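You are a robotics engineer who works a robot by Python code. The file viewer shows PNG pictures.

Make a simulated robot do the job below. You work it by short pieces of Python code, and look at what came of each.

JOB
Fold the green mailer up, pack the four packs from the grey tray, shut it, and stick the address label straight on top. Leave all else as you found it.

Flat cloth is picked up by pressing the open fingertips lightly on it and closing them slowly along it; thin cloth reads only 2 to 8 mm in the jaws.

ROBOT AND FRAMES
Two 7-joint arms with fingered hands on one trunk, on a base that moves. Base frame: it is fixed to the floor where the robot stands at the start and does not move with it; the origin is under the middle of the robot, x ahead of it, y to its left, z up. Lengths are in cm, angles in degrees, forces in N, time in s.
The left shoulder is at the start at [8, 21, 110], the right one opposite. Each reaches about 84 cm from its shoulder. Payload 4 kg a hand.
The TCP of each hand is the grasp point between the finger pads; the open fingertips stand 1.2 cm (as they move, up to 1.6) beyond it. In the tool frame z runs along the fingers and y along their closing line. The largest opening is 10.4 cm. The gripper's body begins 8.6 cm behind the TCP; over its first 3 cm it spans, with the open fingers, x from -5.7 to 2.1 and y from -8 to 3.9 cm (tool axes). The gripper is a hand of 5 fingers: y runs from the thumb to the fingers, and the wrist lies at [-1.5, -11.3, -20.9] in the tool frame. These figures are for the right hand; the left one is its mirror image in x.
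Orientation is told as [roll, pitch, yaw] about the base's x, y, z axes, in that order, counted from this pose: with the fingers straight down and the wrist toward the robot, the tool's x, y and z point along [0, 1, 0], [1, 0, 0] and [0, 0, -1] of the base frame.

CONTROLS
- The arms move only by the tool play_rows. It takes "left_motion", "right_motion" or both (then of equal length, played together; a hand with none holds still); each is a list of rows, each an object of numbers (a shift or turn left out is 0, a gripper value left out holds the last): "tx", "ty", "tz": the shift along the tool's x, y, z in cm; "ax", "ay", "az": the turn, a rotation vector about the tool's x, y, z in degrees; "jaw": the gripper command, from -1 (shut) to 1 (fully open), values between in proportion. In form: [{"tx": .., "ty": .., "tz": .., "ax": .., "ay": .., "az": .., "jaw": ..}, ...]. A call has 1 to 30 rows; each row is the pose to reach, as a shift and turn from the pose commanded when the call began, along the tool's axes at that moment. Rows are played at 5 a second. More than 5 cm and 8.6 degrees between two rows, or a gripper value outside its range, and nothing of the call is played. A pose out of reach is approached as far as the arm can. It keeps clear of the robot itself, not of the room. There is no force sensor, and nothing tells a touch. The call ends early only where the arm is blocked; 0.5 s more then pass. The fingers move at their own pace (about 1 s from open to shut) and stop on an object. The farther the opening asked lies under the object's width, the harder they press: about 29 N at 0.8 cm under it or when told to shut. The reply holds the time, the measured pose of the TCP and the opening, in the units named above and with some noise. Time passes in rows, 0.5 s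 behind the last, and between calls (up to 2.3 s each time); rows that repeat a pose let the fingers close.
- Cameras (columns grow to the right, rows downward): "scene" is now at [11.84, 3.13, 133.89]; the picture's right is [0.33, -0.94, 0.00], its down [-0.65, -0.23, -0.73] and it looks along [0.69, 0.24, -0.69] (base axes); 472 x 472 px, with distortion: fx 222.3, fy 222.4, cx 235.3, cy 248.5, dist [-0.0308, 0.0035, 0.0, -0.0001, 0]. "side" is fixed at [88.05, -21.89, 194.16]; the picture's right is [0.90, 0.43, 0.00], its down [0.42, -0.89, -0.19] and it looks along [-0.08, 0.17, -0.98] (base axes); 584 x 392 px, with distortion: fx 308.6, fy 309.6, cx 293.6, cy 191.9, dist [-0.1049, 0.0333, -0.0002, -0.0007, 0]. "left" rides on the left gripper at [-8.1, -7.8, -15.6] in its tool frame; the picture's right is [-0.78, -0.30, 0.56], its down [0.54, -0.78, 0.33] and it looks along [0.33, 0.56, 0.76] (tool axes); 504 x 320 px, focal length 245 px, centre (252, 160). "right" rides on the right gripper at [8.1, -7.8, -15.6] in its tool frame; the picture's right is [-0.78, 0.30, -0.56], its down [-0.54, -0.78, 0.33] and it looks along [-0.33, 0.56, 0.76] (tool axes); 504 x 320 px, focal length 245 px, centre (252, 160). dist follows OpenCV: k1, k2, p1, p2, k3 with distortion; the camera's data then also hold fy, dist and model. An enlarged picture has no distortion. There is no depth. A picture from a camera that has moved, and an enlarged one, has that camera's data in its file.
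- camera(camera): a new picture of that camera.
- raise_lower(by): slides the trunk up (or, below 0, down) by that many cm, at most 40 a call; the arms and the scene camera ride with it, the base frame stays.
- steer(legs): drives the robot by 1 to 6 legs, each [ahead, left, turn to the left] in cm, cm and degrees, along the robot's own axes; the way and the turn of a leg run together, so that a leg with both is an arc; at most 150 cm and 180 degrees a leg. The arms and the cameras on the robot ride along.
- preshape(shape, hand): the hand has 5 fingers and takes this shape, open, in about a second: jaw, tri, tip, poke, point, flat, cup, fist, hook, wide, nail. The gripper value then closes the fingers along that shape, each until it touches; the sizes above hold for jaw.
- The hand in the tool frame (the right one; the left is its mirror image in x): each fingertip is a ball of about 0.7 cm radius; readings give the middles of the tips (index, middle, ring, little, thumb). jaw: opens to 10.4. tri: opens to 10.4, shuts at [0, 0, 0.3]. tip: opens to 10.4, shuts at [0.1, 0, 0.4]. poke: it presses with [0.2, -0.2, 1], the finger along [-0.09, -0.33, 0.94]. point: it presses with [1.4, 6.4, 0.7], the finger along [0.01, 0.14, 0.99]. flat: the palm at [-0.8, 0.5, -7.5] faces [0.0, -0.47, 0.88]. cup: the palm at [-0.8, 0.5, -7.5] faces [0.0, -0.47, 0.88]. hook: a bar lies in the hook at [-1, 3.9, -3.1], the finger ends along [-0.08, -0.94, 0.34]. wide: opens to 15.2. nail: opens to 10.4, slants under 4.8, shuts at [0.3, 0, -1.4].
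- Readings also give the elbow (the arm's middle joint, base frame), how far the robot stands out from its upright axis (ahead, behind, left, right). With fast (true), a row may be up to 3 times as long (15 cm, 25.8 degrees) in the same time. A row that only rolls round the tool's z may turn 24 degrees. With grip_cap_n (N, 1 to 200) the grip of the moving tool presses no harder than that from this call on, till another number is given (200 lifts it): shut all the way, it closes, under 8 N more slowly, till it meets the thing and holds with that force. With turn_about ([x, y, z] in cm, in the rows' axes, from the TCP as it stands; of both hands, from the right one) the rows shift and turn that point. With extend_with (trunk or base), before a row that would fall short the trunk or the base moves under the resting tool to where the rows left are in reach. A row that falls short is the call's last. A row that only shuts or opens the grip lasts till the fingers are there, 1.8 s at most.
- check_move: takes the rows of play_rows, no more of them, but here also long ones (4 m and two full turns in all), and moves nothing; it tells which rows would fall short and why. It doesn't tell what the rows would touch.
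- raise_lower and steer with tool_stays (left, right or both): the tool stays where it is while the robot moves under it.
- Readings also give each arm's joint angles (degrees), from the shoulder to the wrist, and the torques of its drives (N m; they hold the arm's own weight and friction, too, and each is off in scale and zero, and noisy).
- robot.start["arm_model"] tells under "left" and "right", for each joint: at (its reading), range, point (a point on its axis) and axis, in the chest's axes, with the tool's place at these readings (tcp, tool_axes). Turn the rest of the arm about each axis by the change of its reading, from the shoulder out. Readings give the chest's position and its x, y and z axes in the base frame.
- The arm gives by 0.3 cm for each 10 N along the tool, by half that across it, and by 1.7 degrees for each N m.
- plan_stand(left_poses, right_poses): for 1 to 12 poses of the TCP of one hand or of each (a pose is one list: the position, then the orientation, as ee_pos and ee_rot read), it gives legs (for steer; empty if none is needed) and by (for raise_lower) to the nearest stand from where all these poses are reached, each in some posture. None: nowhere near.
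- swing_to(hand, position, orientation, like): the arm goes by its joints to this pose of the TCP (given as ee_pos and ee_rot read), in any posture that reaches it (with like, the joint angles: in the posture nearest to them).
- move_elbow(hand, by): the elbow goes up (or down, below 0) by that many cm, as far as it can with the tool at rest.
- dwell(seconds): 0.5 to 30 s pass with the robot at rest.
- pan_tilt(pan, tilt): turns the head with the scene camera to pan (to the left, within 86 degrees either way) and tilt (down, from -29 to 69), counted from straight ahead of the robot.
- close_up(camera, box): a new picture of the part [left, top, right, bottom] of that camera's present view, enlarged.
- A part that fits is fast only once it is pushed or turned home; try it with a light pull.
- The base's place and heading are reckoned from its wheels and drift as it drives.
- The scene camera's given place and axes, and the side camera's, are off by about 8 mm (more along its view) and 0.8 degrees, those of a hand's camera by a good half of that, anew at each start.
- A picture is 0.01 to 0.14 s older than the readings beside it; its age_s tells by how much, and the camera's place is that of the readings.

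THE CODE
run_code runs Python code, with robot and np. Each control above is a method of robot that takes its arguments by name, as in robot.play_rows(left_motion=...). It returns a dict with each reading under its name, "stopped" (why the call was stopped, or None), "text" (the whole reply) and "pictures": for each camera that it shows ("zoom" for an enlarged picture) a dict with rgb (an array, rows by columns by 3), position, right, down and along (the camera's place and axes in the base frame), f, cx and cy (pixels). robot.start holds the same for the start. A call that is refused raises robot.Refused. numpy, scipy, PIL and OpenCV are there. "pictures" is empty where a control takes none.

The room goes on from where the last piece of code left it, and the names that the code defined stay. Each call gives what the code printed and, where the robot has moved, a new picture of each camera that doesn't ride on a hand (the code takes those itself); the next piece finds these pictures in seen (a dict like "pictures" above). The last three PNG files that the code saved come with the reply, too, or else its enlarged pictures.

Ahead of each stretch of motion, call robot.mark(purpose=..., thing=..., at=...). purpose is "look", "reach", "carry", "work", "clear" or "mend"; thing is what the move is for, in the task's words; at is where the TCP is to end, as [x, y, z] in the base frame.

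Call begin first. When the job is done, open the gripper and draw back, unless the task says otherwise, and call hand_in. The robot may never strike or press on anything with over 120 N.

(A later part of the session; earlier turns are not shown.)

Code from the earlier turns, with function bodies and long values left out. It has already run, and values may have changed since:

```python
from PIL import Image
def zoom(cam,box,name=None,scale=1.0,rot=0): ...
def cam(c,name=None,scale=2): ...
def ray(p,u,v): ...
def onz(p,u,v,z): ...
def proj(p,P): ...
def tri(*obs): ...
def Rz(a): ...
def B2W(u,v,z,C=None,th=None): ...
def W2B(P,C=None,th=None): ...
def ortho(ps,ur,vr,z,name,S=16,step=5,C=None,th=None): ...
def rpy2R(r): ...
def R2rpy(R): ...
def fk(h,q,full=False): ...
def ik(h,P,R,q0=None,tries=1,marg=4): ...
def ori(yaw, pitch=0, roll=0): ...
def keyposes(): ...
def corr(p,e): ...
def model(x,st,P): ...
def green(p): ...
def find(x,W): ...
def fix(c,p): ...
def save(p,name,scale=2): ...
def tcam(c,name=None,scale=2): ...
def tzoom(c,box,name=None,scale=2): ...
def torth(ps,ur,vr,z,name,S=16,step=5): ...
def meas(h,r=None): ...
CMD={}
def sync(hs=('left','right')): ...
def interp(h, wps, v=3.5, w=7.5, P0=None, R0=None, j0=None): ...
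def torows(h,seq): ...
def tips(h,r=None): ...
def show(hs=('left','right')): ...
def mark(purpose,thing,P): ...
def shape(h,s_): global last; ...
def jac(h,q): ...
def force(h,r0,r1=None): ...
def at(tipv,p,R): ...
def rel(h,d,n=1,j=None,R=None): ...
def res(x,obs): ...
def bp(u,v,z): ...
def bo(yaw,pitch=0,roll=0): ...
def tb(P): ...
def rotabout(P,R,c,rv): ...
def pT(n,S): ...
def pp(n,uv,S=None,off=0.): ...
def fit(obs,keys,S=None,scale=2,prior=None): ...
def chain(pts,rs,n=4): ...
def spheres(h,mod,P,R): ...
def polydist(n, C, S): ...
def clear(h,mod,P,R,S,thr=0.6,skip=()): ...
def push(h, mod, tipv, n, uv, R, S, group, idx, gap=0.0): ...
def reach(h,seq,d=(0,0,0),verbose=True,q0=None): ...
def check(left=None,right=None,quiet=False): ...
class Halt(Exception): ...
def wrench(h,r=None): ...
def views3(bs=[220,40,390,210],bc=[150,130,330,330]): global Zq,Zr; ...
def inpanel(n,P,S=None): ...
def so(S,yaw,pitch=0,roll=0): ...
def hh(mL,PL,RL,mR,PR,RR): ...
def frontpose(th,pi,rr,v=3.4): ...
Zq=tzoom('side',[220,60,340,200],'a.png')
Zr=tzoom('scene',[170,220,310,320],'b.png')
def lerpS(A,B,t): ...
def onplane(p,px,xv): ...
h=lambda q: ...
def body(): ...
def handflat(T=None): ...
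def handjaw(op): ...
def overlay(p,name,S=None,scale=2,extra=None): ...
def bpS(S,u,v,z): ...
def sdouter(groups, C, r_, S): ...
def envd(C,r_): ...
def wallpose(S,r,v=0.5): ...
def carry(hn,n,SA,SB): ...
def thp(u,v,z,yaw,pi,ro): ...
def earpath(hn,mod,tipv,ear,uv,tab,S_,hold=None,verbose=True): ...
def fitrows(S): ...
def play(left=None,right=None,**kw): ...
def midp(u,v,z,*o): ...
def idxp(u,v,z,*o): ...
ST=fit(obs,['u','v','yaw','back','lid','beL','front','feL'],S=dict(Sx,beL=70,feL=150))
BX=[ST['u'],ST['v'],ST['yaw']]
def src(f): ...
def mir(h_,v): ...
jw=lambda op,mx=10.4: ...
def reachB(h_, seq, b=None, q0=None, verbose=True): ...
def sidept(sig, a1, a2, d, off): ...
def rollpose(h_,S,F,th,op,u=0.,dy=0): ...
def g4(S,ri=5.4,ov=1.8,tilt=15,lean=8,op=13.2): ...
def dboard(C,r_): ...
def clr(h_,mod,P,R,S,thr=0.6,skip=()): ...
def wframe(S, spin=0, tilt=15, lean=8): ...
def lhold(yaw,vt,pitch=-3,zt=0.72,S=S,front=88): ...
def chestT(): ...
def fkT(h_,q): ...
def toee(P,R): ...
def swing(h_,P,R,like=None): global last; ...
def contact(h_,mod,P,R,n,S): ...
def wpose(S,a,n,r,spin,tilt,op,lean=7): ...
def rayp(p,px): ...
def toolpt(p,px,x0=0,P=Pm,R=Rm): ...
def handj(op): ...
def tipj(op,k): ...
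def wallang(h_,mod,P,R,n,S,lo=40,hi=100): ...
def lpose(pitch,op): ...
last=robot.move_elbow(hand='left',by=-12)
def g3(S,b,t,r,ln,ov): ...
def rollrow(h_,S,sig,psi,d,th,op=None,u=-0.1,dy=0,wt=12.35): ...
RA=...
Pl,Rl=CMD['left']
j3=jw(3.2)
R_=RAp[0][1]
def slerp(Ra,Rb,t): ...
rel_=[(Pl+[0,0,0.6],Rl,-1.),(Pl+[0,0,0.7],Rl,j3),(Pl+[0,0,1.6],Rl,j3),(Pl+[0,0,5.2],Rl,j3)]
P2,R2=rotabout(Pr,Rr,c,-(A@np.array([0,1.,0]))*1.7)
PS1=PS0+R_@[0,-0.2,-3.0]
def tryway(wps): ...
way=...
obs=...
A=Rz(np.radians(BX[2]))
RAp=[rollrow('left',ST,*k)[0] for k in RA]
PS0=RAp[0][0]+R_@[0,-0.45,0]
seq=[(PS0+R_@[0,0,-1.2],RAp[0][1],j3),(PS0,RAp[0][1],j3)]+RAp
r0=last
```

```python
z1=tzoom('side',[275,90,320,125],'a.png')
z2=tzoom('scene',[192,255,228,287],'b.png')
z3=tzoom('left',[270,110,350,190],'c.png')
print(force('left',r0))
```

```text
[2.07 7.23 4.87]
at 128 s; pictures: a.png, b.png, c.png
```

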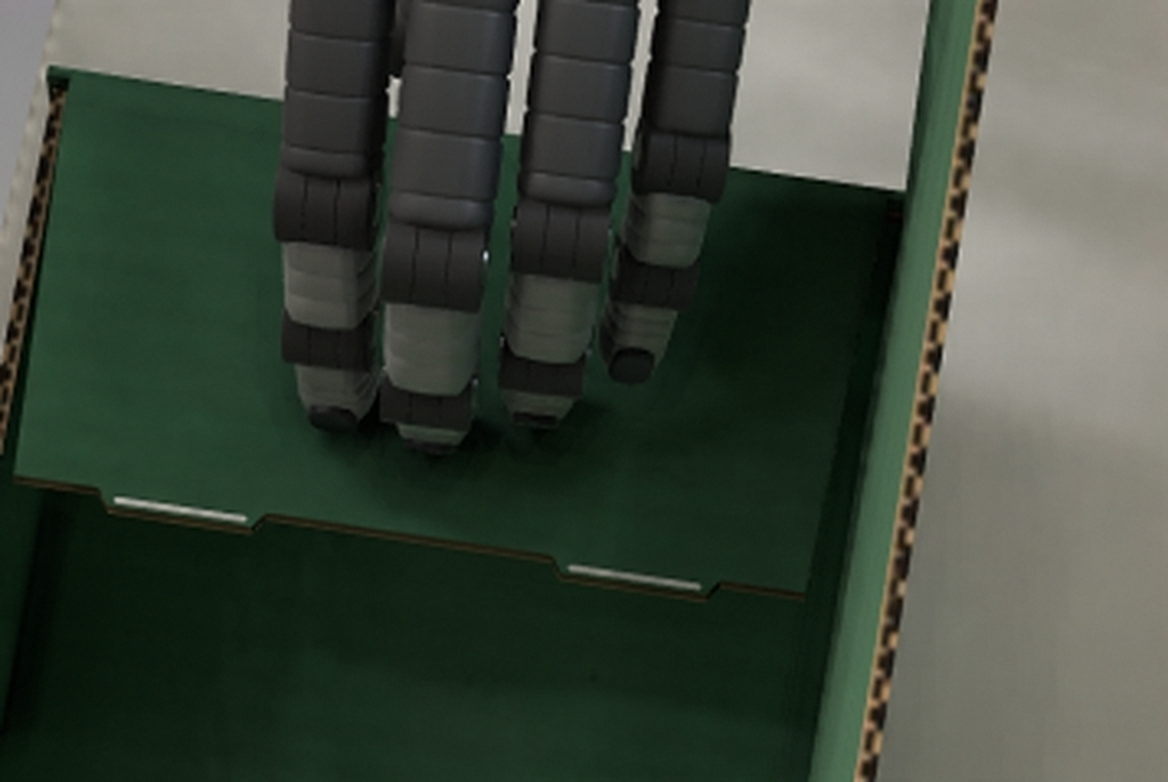

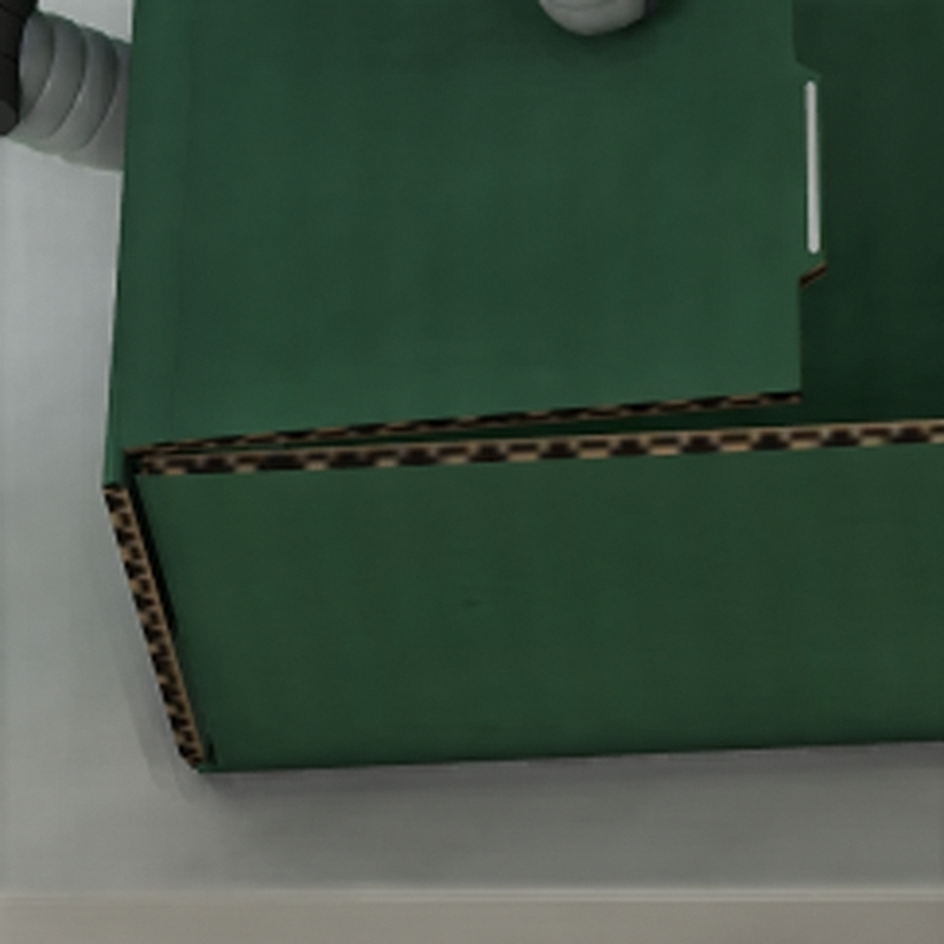

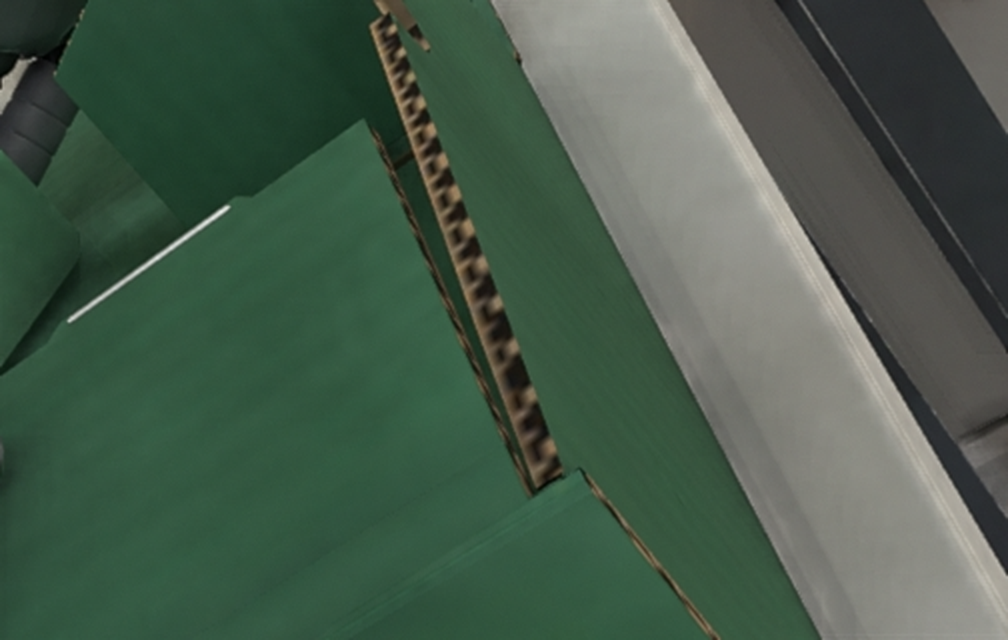

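```python
def rollrow(h_,S,sig,psi,d,th,op=None,u=-0.1,dy=0,wt=12.35,a1=None):
    sg=1 if h_=='left' else -1;k='L' if sg>0 else 'R'
    a1=min(psi*0.8,90) if a1 is None else a1
    F=sidept(sig,a1,psi-a1,d,0.82)
    if op is None: op=(wt-F[0]-0.1*np.sin(np.radians(th)))/np.cos(np.radians(th))-1.49
    S2=dict(S,**{'side'+k:sig,'rim'+k:a1,'in'+k:psi-a1});R=so(S,-sg*(90-dy),th);mod=handj(op)
    P=push(h_,mod,mir(h_,tipj(op,'m')),'in'+k,(u,sg*(19.2+d)),R,S2,['in'+k],np.arange(26,78))
    return (P,R,jw(op)),S2,op
RB=[(90,114,4.3,23,None),(90,130,4.3,16,None),(90,144,4.25,10,None),(90,156,4.2,5,None)]
RBp=[]
for k in RB:
    x,S2,op=rollrow('left',ST,*k,wt=12.45);RBp.append(x);print(k,round(op,2),tb(x[0]+x[1]@tipj(op,'t')).round(1))
print(tb(CMD['left'][0]+CMD['left'][1]@tipj(5.3,'t')))
r1=last
play(left=RBp,grip_cap_n=20)
print(last['left_fingertips'],force('left',r1));show(['right'])
views3()
z2=tzoom('scene',[188,225,248,290],'c.png')
```

```text
(90, 114, 4.3, 23, None) 4.89 [-1.2 12.4  3.6]
(90, 130, 4.3, 16, None) 4.17 [-1.2 12.4  3.4]
(90, 144, 4.25, 10, None) 3.38 [-1.2 12.4  3.3]
(90, 156, 4.2, 5, None) 2.62 [-1.2 12.5  3.2]
[-1.2  12.32  4.3 ]
left pos [-8.92 10.74 84.03] err [-0.02 -0.23  0.02] rerr [-0.5  -0.02  0.18] w 4.3 
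   q [ 39.7  43.7 -64.9  74.   78.  -77.4 -68.3] tq [-0.04  9.3   3.1   4.36  0.42  0.09 -0.04]
[[-0.55, 2.94, 0.33], [1.13, 3.12, 0.33], [2.84, 2.71, 0.02], [4.36, 2.91, -1.2], [0.04, -2.55, 0.38]] [-1.98 -4.98 -1.31]
right pos [-6.65 -8.1  86.02] err [ 0.13 -0.02  0.61] rerr [-0.2   1.17  0.16] w 15.07 
   q [-36.5  14.3  61.8  79.9  56.8 -73.3  -1.5] tq [-0.37  1.79 -0.7   3.1  -0.99  0.03 -1.12]
at 131 s; pictures: scene, side, a.png, b.png, c.png
```

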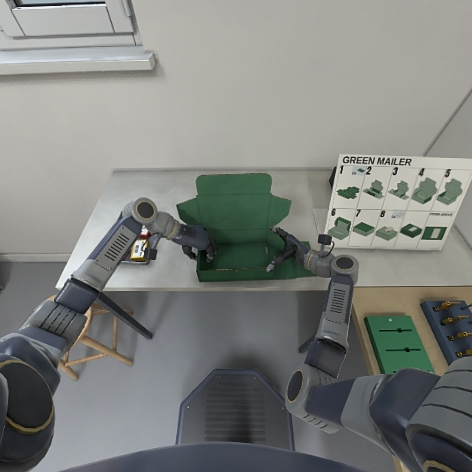

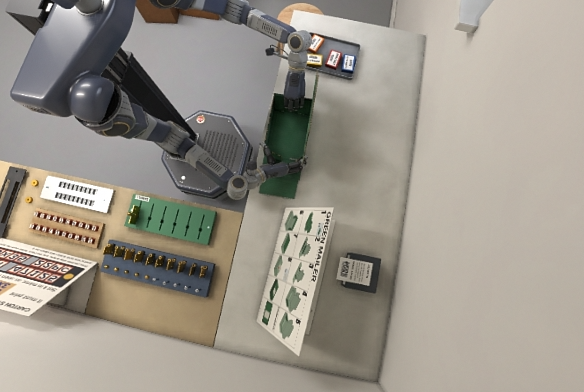

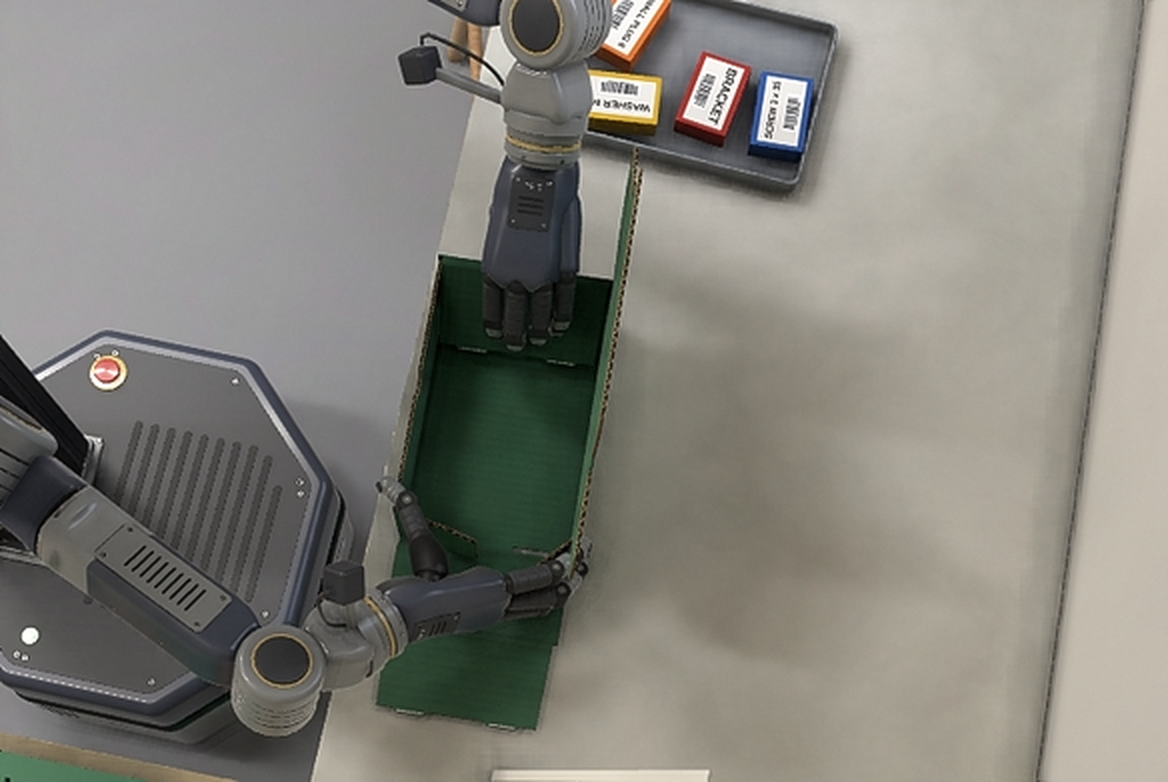

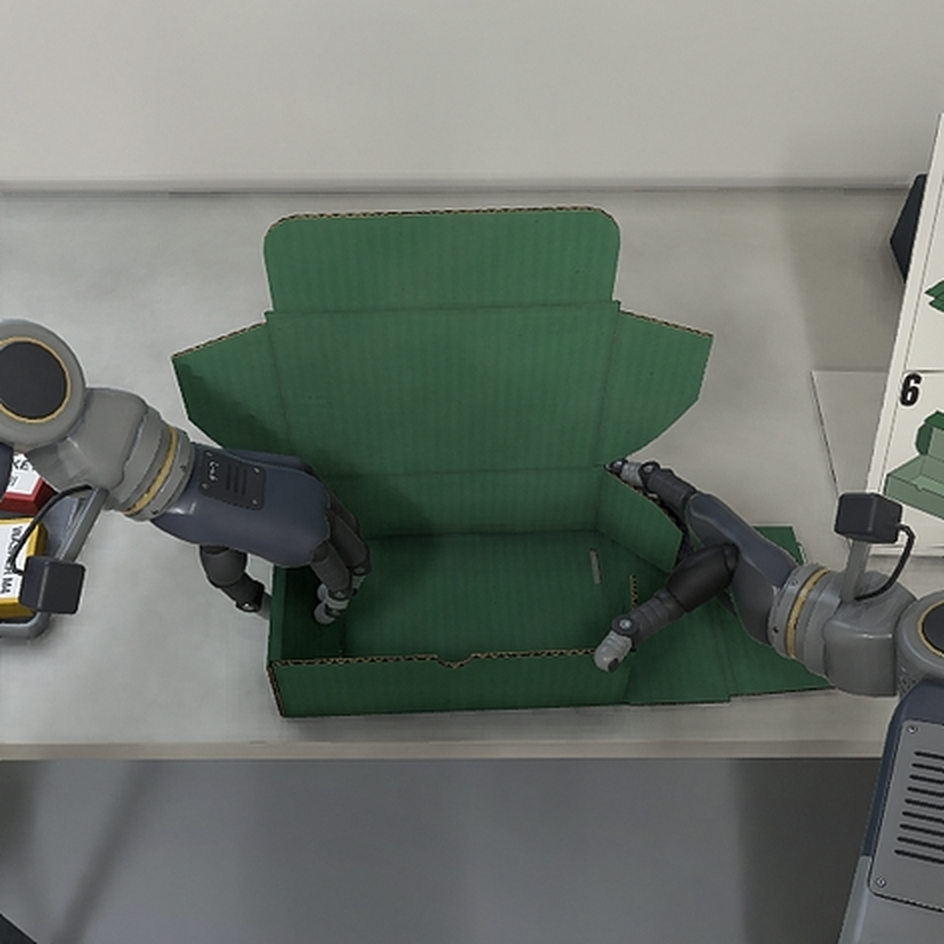

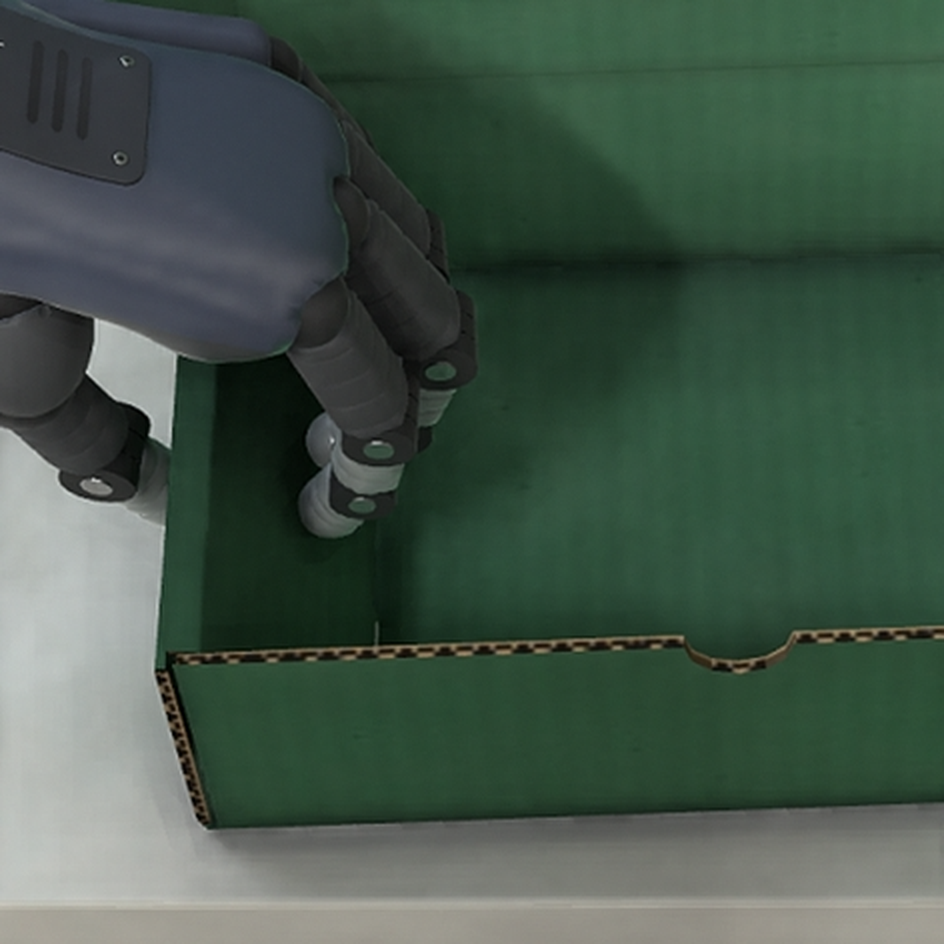

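```python
z1=tzoom('side',[275,90,320,125],'a.png')
pr=tcam('right','b.png')
pl=tcam('left','c.png')
print(last['text'][:400])
```

```text
clock: 129.6
left_ee_pos: [62.26, 27.82, 84.03]
left_ee_rot: [0.0, -5.5, -73.8]
left_gripper_width: 4.3
left_shape: jaw
left_fingertips: [[-0.55, 2.94, 0.33], [1.13, 3.12, 0.33], [2.84, 2.71, 0.02], [4.36, 2.91, -1.2], [0.04, -2.55, 0.38]]
left_joint angles: [39.7, 43.7, -64.9, 74.0, 78.0, -77.4, -68.3]
left_joint torques: [-0.04, 9.3, 3.1, 4.36, 0.42, 0.09, -0.04]
left_elbow: [30.83, 46.38, 99.68
at 131 s; pictures: a.png, b.png, c.png
```

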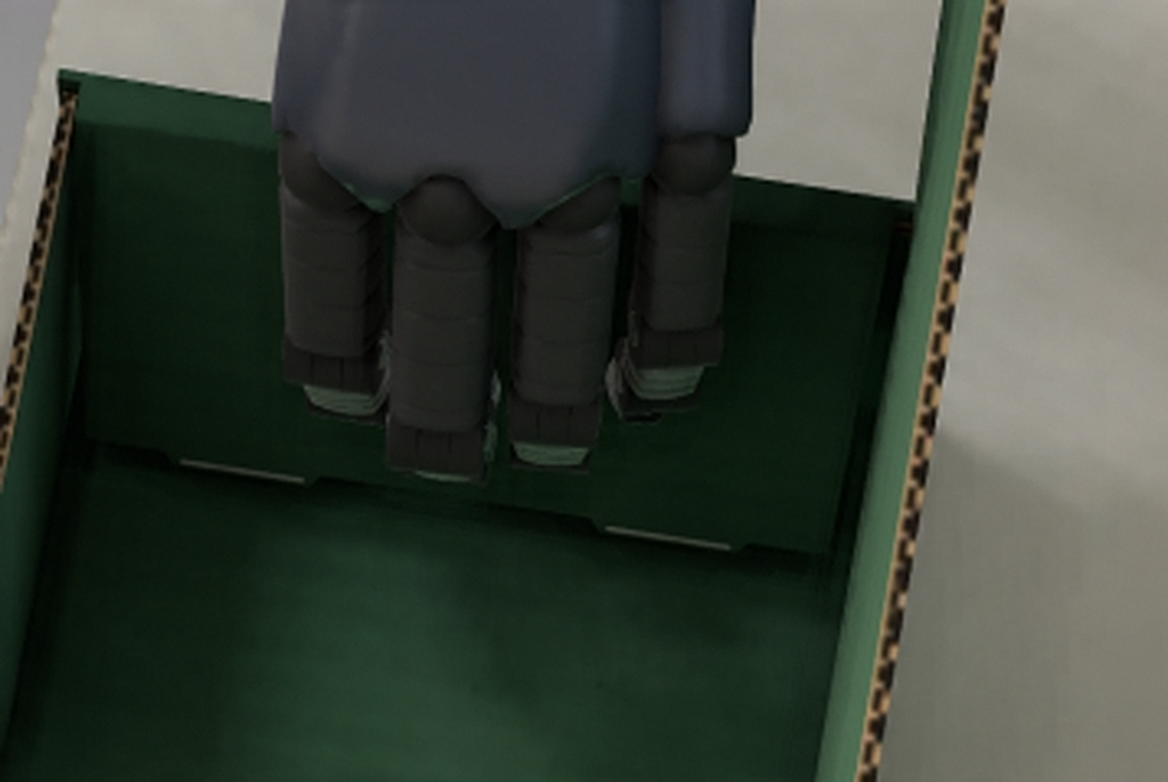

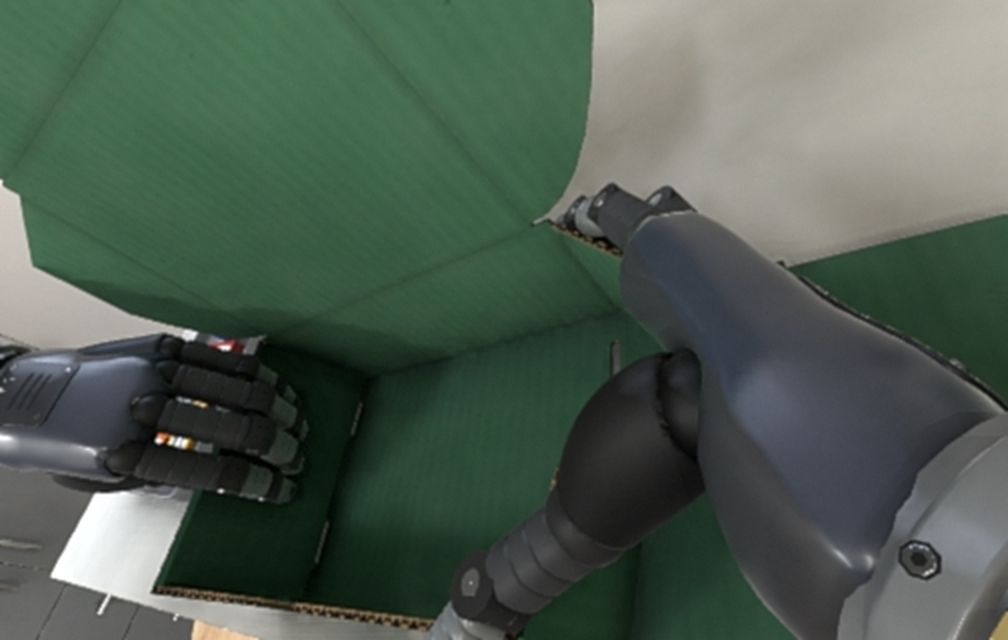

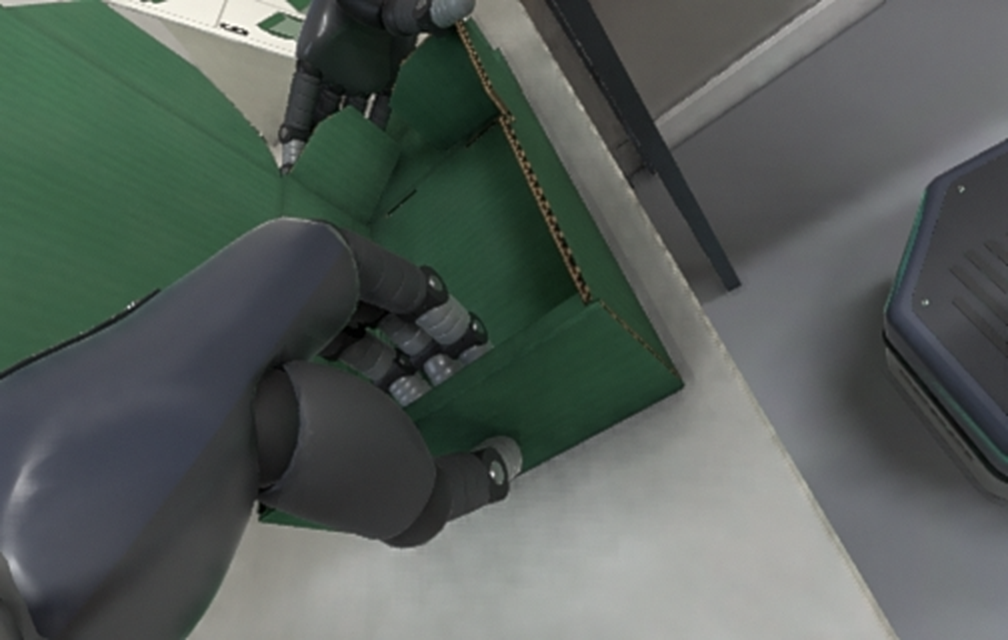

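```python
ST.update(sideL=90,rimL=90,inL=53,feL=90,beL=90)
obs=[(z1,(62,70),'sideL',(-7.45,18.55)),(z1,(915,203),'sideL',(7.4,18.55)),(z1,(242,471),'inL',(-3.85,26.3)),(z1,(668,538),'inL',(3.85,26.3)),(z1,(82,122),'rimL',(-7.1,19.2)),(z1,(890,243),'rimL',(7.05,19.2))]
for p,px,n,uv in obs: print(px,((proj(p,pp(n,uv))+.5)*2-.5).round())
for a,b in [((242,471),(321,543)),((668,538),(356,418))]:
    X,e=tri((z1,*(np.array(a)/2-.25)),(pr,*(np.array(b)/2-.25)));print(tb(X).round(2),e)
X,e=tri((z1,*(np.array((305,481))/2-.25)),(z2,*(np.array((377,622))/2-.25)));print(tb(X).round(2),e)
X,e=tri((z1,*(np.array((62,70))/2-.25)),(z2,*(np.array((155,668))/2-.25)));print('outer top corner',tb(X).round(2),e)
X,e=tri((z1,*(np.array((82,122))/2-.25)),(z2,*(np.array((198,650))/2-.25)));print('rim inner corner',tb(X).round(2),e)
Pm,Rm=meas('left');print([tb(Pm+Rm@np.array(t)).round(2) for t in last['left_fingertips']])
print(sidept(90,90,55,7.15,0),sidept(90,110,40,7.15,0),sidept(90,125,25,7.15,0))
```

```text
(62, 70) [[58. 72.]]
(915, 203) [[909. 200.]]
(242, 471) [[228. 512.]]
(668, 538) [[653. 576.]]
(82, 122) [[ 71. 109.]]
(890, 243) [[884. 231.]]
[-3.96  7.98  0.04] [0.07, 0.07]
[3.9  7.92 0.07] [0.05, 0.05]
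[-2.71  7.85  0.26] [0.01, 0.01]
outer top corner [-7.4  11.57  6.89] [0.02, 0.02]
rim inner corner [-6.92 10.77  6.7 ] [0.02, 0.02]
[array([-1.77,  7.21,  3.68]), array([-0.09,  7.04,  3.7 ]), array([1.62, 7.48, 3.97]), array([3.14, 7.4 , 5.2 ]), array([-1.19, 12.67,  3.11])]
[6.7  1.24] [7.26 0.69] [7.34 0.54]
at 131 s; pictures: none, as the robot has not moved
```

```python
rr=robot.camera(camera='left');print(rr['text'][:600]);print(rr.keys())
```

```text
taken
dict_keys(['stopped', 'text', 'taken', 'pictures'])
at 131 s; pictures: none, as the robot has not moved
```

```python
def pinchrow(h_,op,th,wt=12.4,zt=3.2,u=-1.2,j=None,dy=0):
    sg=1 if h_=='left' else -1;R=bo(-sg*(90-dy),th)
    return (at(mir(h_,tipj(op,'t')),bp(u,sg*wt,zt),R),R,jw(op) if j is None else j)
r1=last
seq=[pinchrow('left',2.1,6.5),pinchrow('left',1.6,8),pinchrow('left',1.1,10),pinchrow('left',0.7,12),pinchrow('left',0.65,12,j=-1.)]
play(left=seq,grip_cap_n=200)
print(last['text'][:300],force('left',r1));show(['right'])
views3()
z1=tzoom('side',[275,90,320,125],'a.png');z2=tzoom('scene',[188,225,248,290],'b.png');pr=tcam('right','c.png')
```

```text
left pos [-9.01 11.78 83.97] err [-0.06 -0.18 -0.05] rerr [-0.11  0.29  0.01] w 1.93 
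   q [ 42.5  41.3 -62.2  71.2  83.1 -78.9 -76. ] tq [-0.9   9.78  4.06  5.16  1.57  0.6   0.  ]
clock: 133.2
left_ee_pos: [61.93, 28.81, 83.97]
left_ee_rot: [-0.3, -12.1, -73.9]
left_gripper_width: 1.93
left_shape: jaw
left_fingertips: [[-0.46, 1.76, 0.36], [1.12, 1.84, 0.27], [2.79, 1.64, 0.03], [4.29, 1.76, -1.2], [0.12, -1.22, 0.15]]
left_joint angles: [42.5, 41.3, -62.2, 71.2, 83.1, -78.9, [-1.76  2.45 -2.77]
right pos [-6.71 -8.08 85.72] err [0.07 0.01 0.31] rerr [-0.3   1.17  0.17] w 15.17 
   q [-36.4  14.3  61.8  79.9  56.7 -73.4  -1.6] tq [-0.86  2.15 -1.08  3.03 -0.88 -0.07 -1.13]
at 133 s; pictures: scene, side, a.png, b.png, c.png
```

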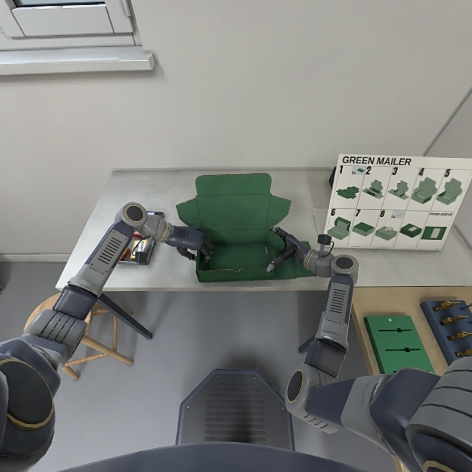

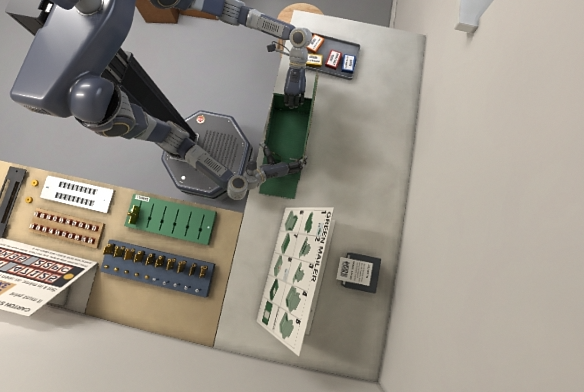

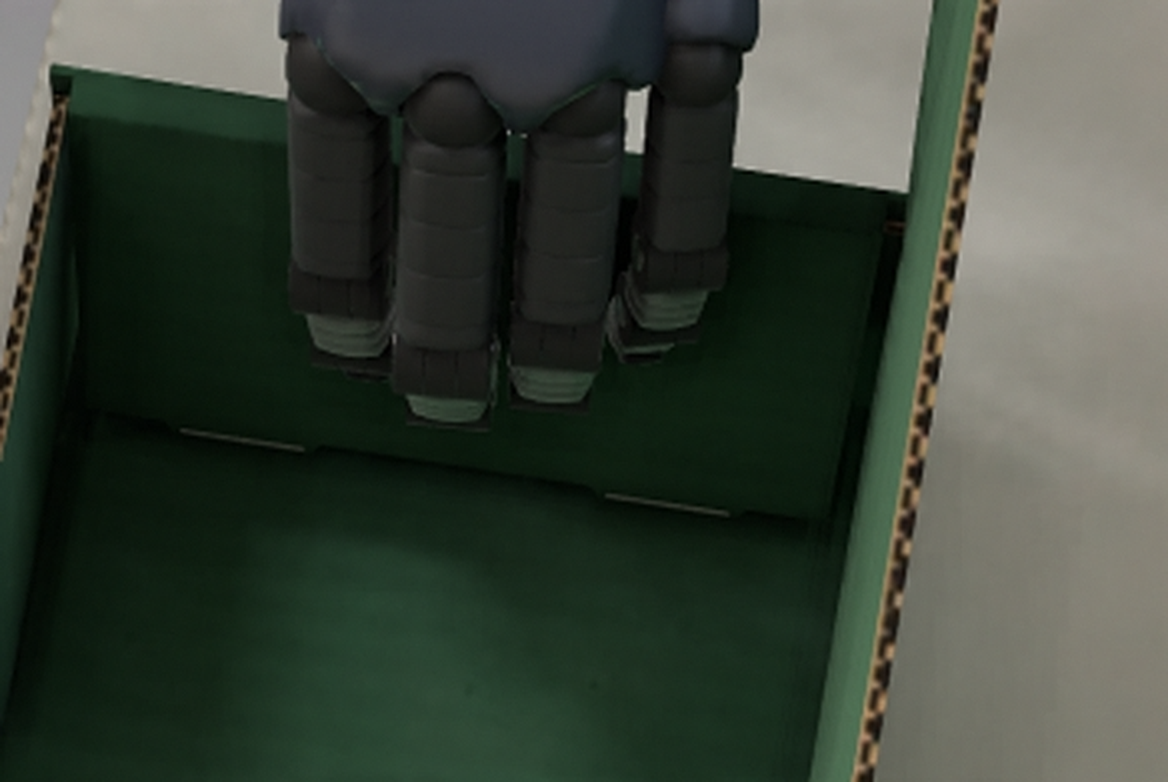

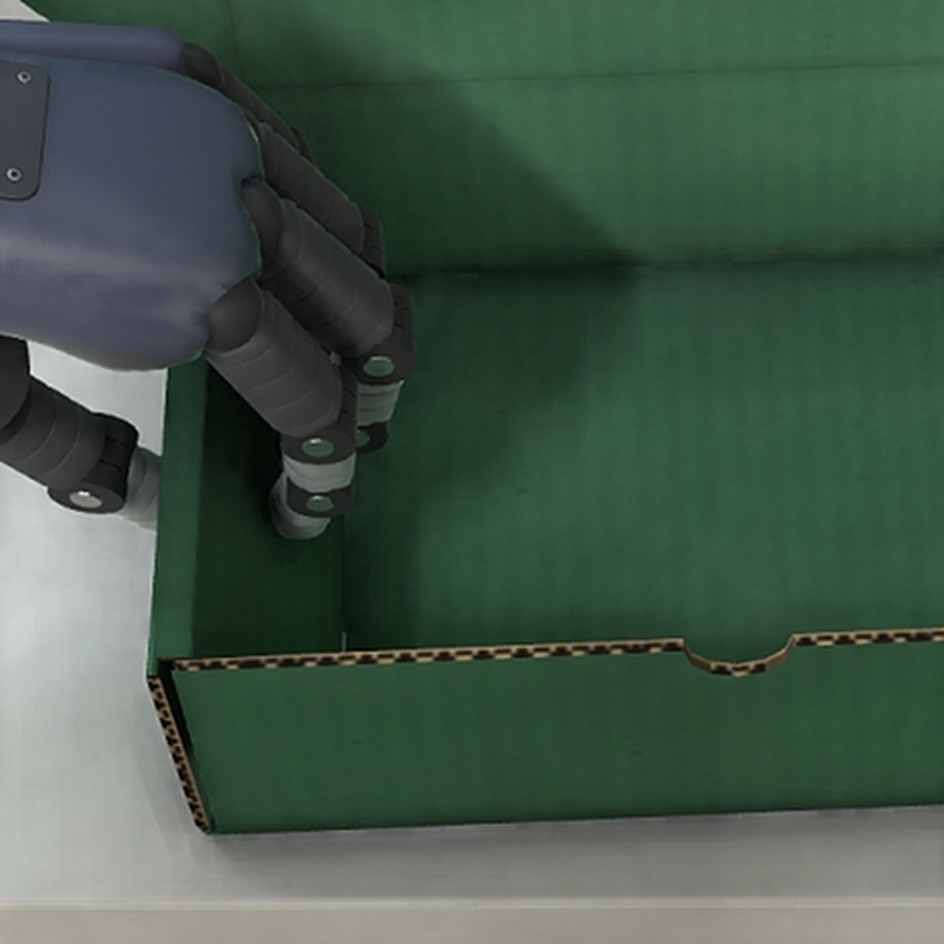

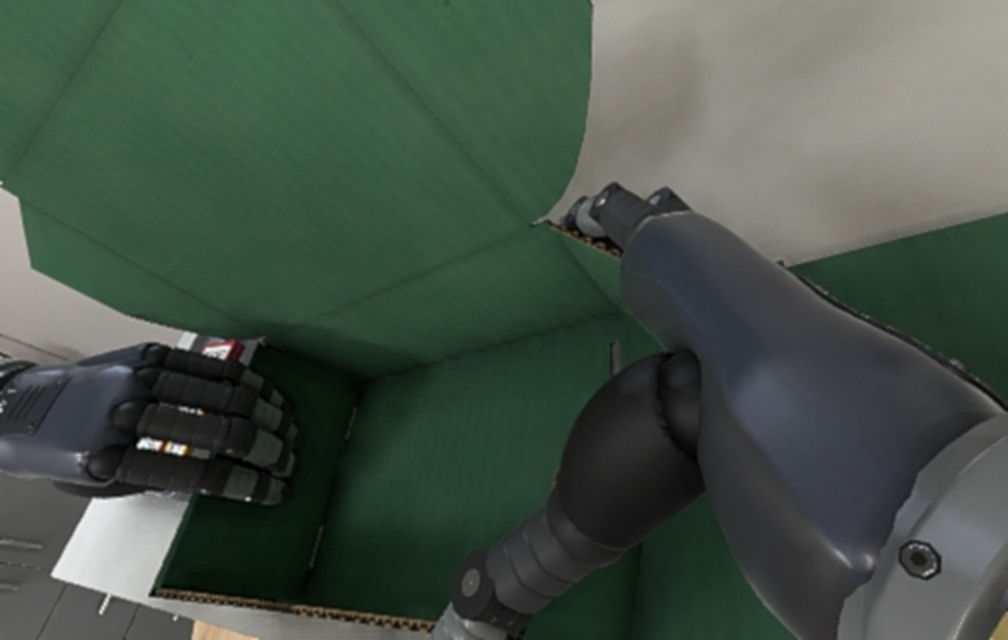

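```python
def footrow(h_,op,th,zf,wt=12.4,u=-0.1,j=None,dy=0):
    sg=1 if h_=='left' else -1;R=bo(-sg*(90-dy),th)
    P=at(mir(h_,tipj(op,'m')),bp(u,0,zf),R);t=tb(P+R@mir(h_,tipj(op,'t')))
    return (P+A@[0,sg*wt-t[1],0],R,jw(op) if j is None else j)
seq=[footrow('left',2.5,11,3.7,wt=12.5),footrow('left',3.0,4,2.8,wt=12.5),footrow('left',3.4,-4,1.8,wt=12.5),footrow('left',3.4,-11,1.0,wt=12.5),
     footrow('left',2.7,-12,1.0,j=jw(2.0)),footrow('left',2.2,-12,1.05,j=-1.),footrow('left',1.7,-10,1.15,j=-1.),footrow('left',1.2,-6,1.25,j=-1.),footrow('left',0.9,-1,1.35,j=-1.)]
for x,op in zip(seq,(2.5,3,3.4,3.4,2.7,2.2,1.7,1.2,0.9)): print(tb(x[0]).round(2),tb(x[0]+x[1]@tipj(op,'t')).round(2))
r1=last
play(left=seq)
print(last['text'][:300],force('left',r1));show(['right'])
z1=tzoom('side',[275,90,320,125],'a.png');z2=tzoom('scene',[188,225,248,290],'b.png');pr=tcam('right','c.png')
```

```text
[-1.2  10.57  3.71] [-1.2  12.5   3.04]
[-1.2  10.26  3.03] [-1.2  12.5   2.59]
[-1.2  10.02  2.35] [-1.2  12.5   2.24]
[-1.2  10.02  1.84] [-1.2  12.5   2.03]
[-1.2  10.27  1.81] [-1.2  12.4   1.97]
[-1.2  10.51  1.81] [-1.2  12.4   1.92]
[-1.2  10.75  1.81] [-1.2 12.4  1.8]
[-1.2  11.01  1.78] [-1.2  12.4   1.63]
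[-1.2  11.18  1.77] [-1.2  12.4   1.49]
left pos [-8.97 11.85 82.04] err [-0.03  0.11 -0.03] rerr [ 0.   -0.    0.28] w 1.55 
   q [ 38.5  44.6 -67.4  73.1  72.9 -76.9 -66. ] tq [-1.97  7.71  3.34  5.45  1.67  0.69  0.05]
clock: 135.5
left_ee_pos: [61.95, 28.89, 82.04]
left_ee_rot: [0.0, 1.0, -73.7]
left_gripper_width: 1.55
left_shape: jaw
left_fingertips: [[-0.64, 1.07, 0.22], [1.07, 1.18, 0.18], [2.76, 1.29, -0.11], [4.3, 1.56, -1.17], [0.13, -0.71, 0.06]]
left_joint angles: [38.5, 44.6, -67.4, 73.1, 72.9, -76.9, - [0.72 3.01 2.61]
right pos [-6.72 -8.17 85.96] err [ 0.06 -0.08  0.55] rerr [-0.19  1.27  0.26] w 15.21 
   q [-36.   14.5  61.8  79.9  56.5 -73.9  -1.6] tq [-1.64  3.11 -1.71  2.26 -0.76 -0.32 -1.17]
at 135 s; pictures: scene, side, a.png, b.png, c.png
```

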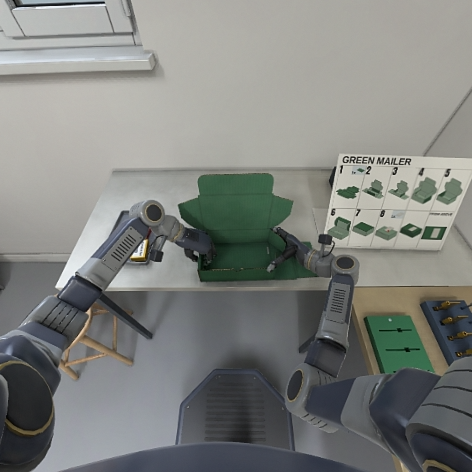

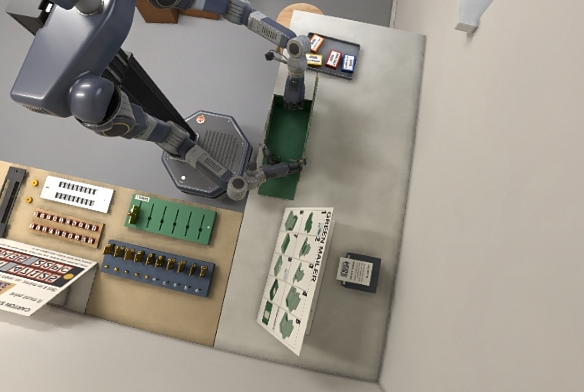

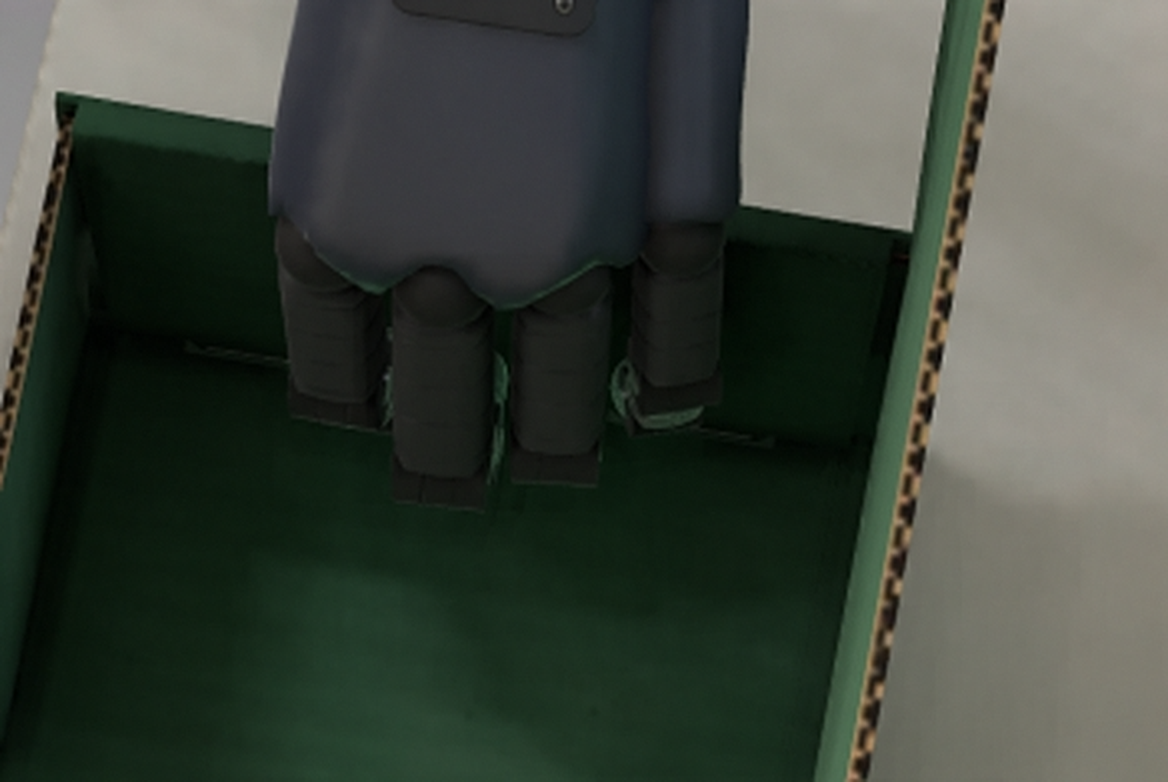

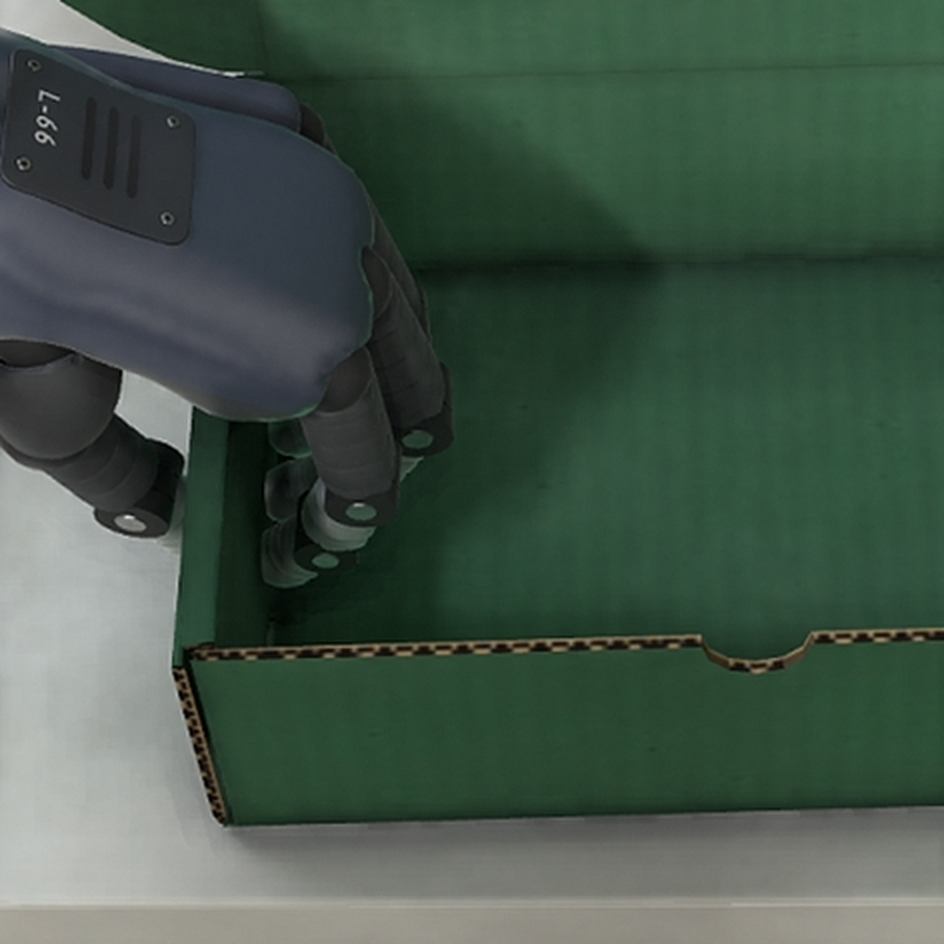

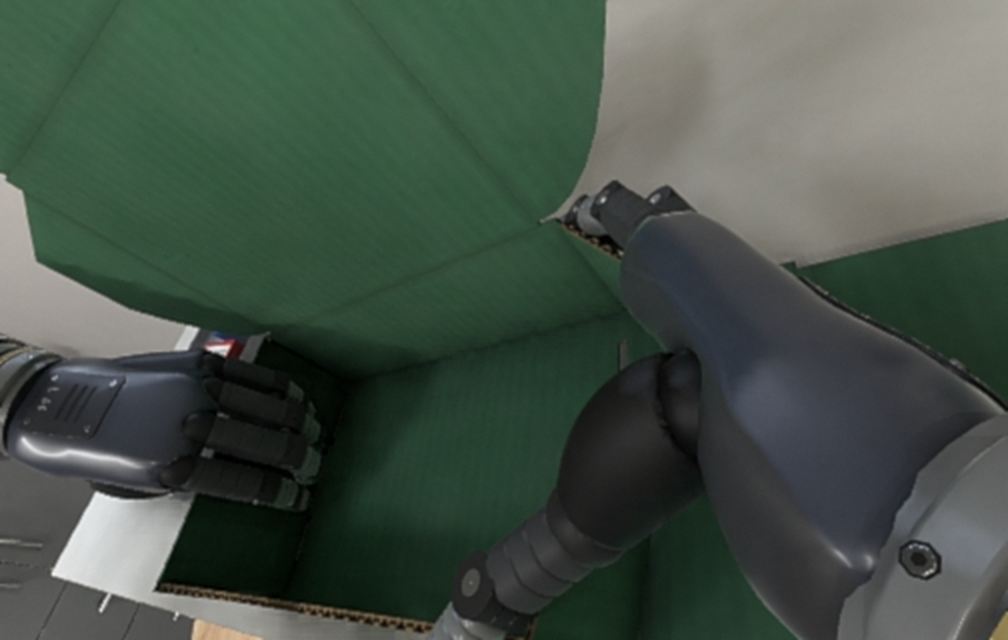

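```python
print(last['text']);print([k for k in last.keys()])
def bright(p,name,g=0.5,box=None,k=2):
    a=(255*(p['rgb']/255.)**g).clip(0,255).astype(np.uint8);im=Image.fromarray(a);im=im.resize((im.width*k,im.height*k),Image.LANCZOS);im.save(name)
z1=tzoom('side',[277,98,297,116],'a.png');bright(z1,'a.png')
z3=tzoom('right',[130,175,200,305],'b.png');bright(z3,'b.png')
z4=tzoom('left',[235,120,345,220],'c.png');bright(z4,'c.png',0.7)
```

```text
clock: 135.5
left_ee_pos: [61.95, 28.89, 82.04]
left_ee_rot: [0.0, 1.0, -73.7]
left_gripper_width: 1.55
left_shape: jaw
left_fingertips: [[-0.64, 1.07, 0.22], [1.07, 1.18, 0.18], [2.76, 1.29, -0.11], [4.3, 1.56, -1.17], [0.13, -0.71, 0.06]]
left_joint angles: [38.5, 44.6, -67.4, 73.1, 72.9, -76.9, -66.0]
left_joint torques: [-1.97, 7.71, 3.34, 5.45, 1.67, 0.69, 0.05]
left_elbow: [30.91, 46.65, 100.26]
right_ee_pos: [68.75, 9.92, 85.96]
right_ee_rot: [70.6, 9.0, 8.8]
right_gripper_width: 15.21
right_shape: wide
right_fingertips: [[0.62, 8.22, -1.47], [-1.12, 8.33, -1.45], [-2.78, 8.38, -1.65], [-4.5, 7.59, -3.57], [0.14, -8.32, -1.62]]
right_joint angles: [-36.0, 14.5, 61.8, 79.9, 56.5, -73.9, -1.6]
right_joint torques: [-1.64, 3.11, -1.71, 2.26, -0.76, -0.32, -1.17]
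right_elbow: [32.25, -5.51, 92.63]
left joints allow a turn about the tool's z of: [120.0, -160.0]
trunk travel left (down, up): [-59.5, 24.5]
robot x, y, heading: [16.4, 7.15, 12.6]
stands out: [60.9, 27.0, 42.8, 34.2]
chest position: [16.89, 7.23, 122.04]
chest axes: [[0.9746, 0.2239, -0.0012], [-0.2239, 0.9746, -0.0007], [0.0011, 0.001, 1.0]]
head pan, tilt: [0.1, 55.0]
['stopped', 'text', 'clock', 'left_ee_pos', 'left_ee_rot', 'left_gripper_width', 'left_shape', 'left_fingertips', 'left_joint angles', 'left_joint torques', 'left_elbow', 'right_ee_pos', 'right_ee_rot', 'right_gripper_width', 'right_shape', 'right_fingertips', 'right_joint angles', 'right_joint torques', 'right_elbow', "left joints allow a turn about the tool's z of", 'trunk travel left (down, up)', 'robot x, y, heading', 'stands out', 'chest position', 'chest axes', 'head pan, tilt', 'pictures']
at 135 s; pictures: a.png, b.png, c.png
```

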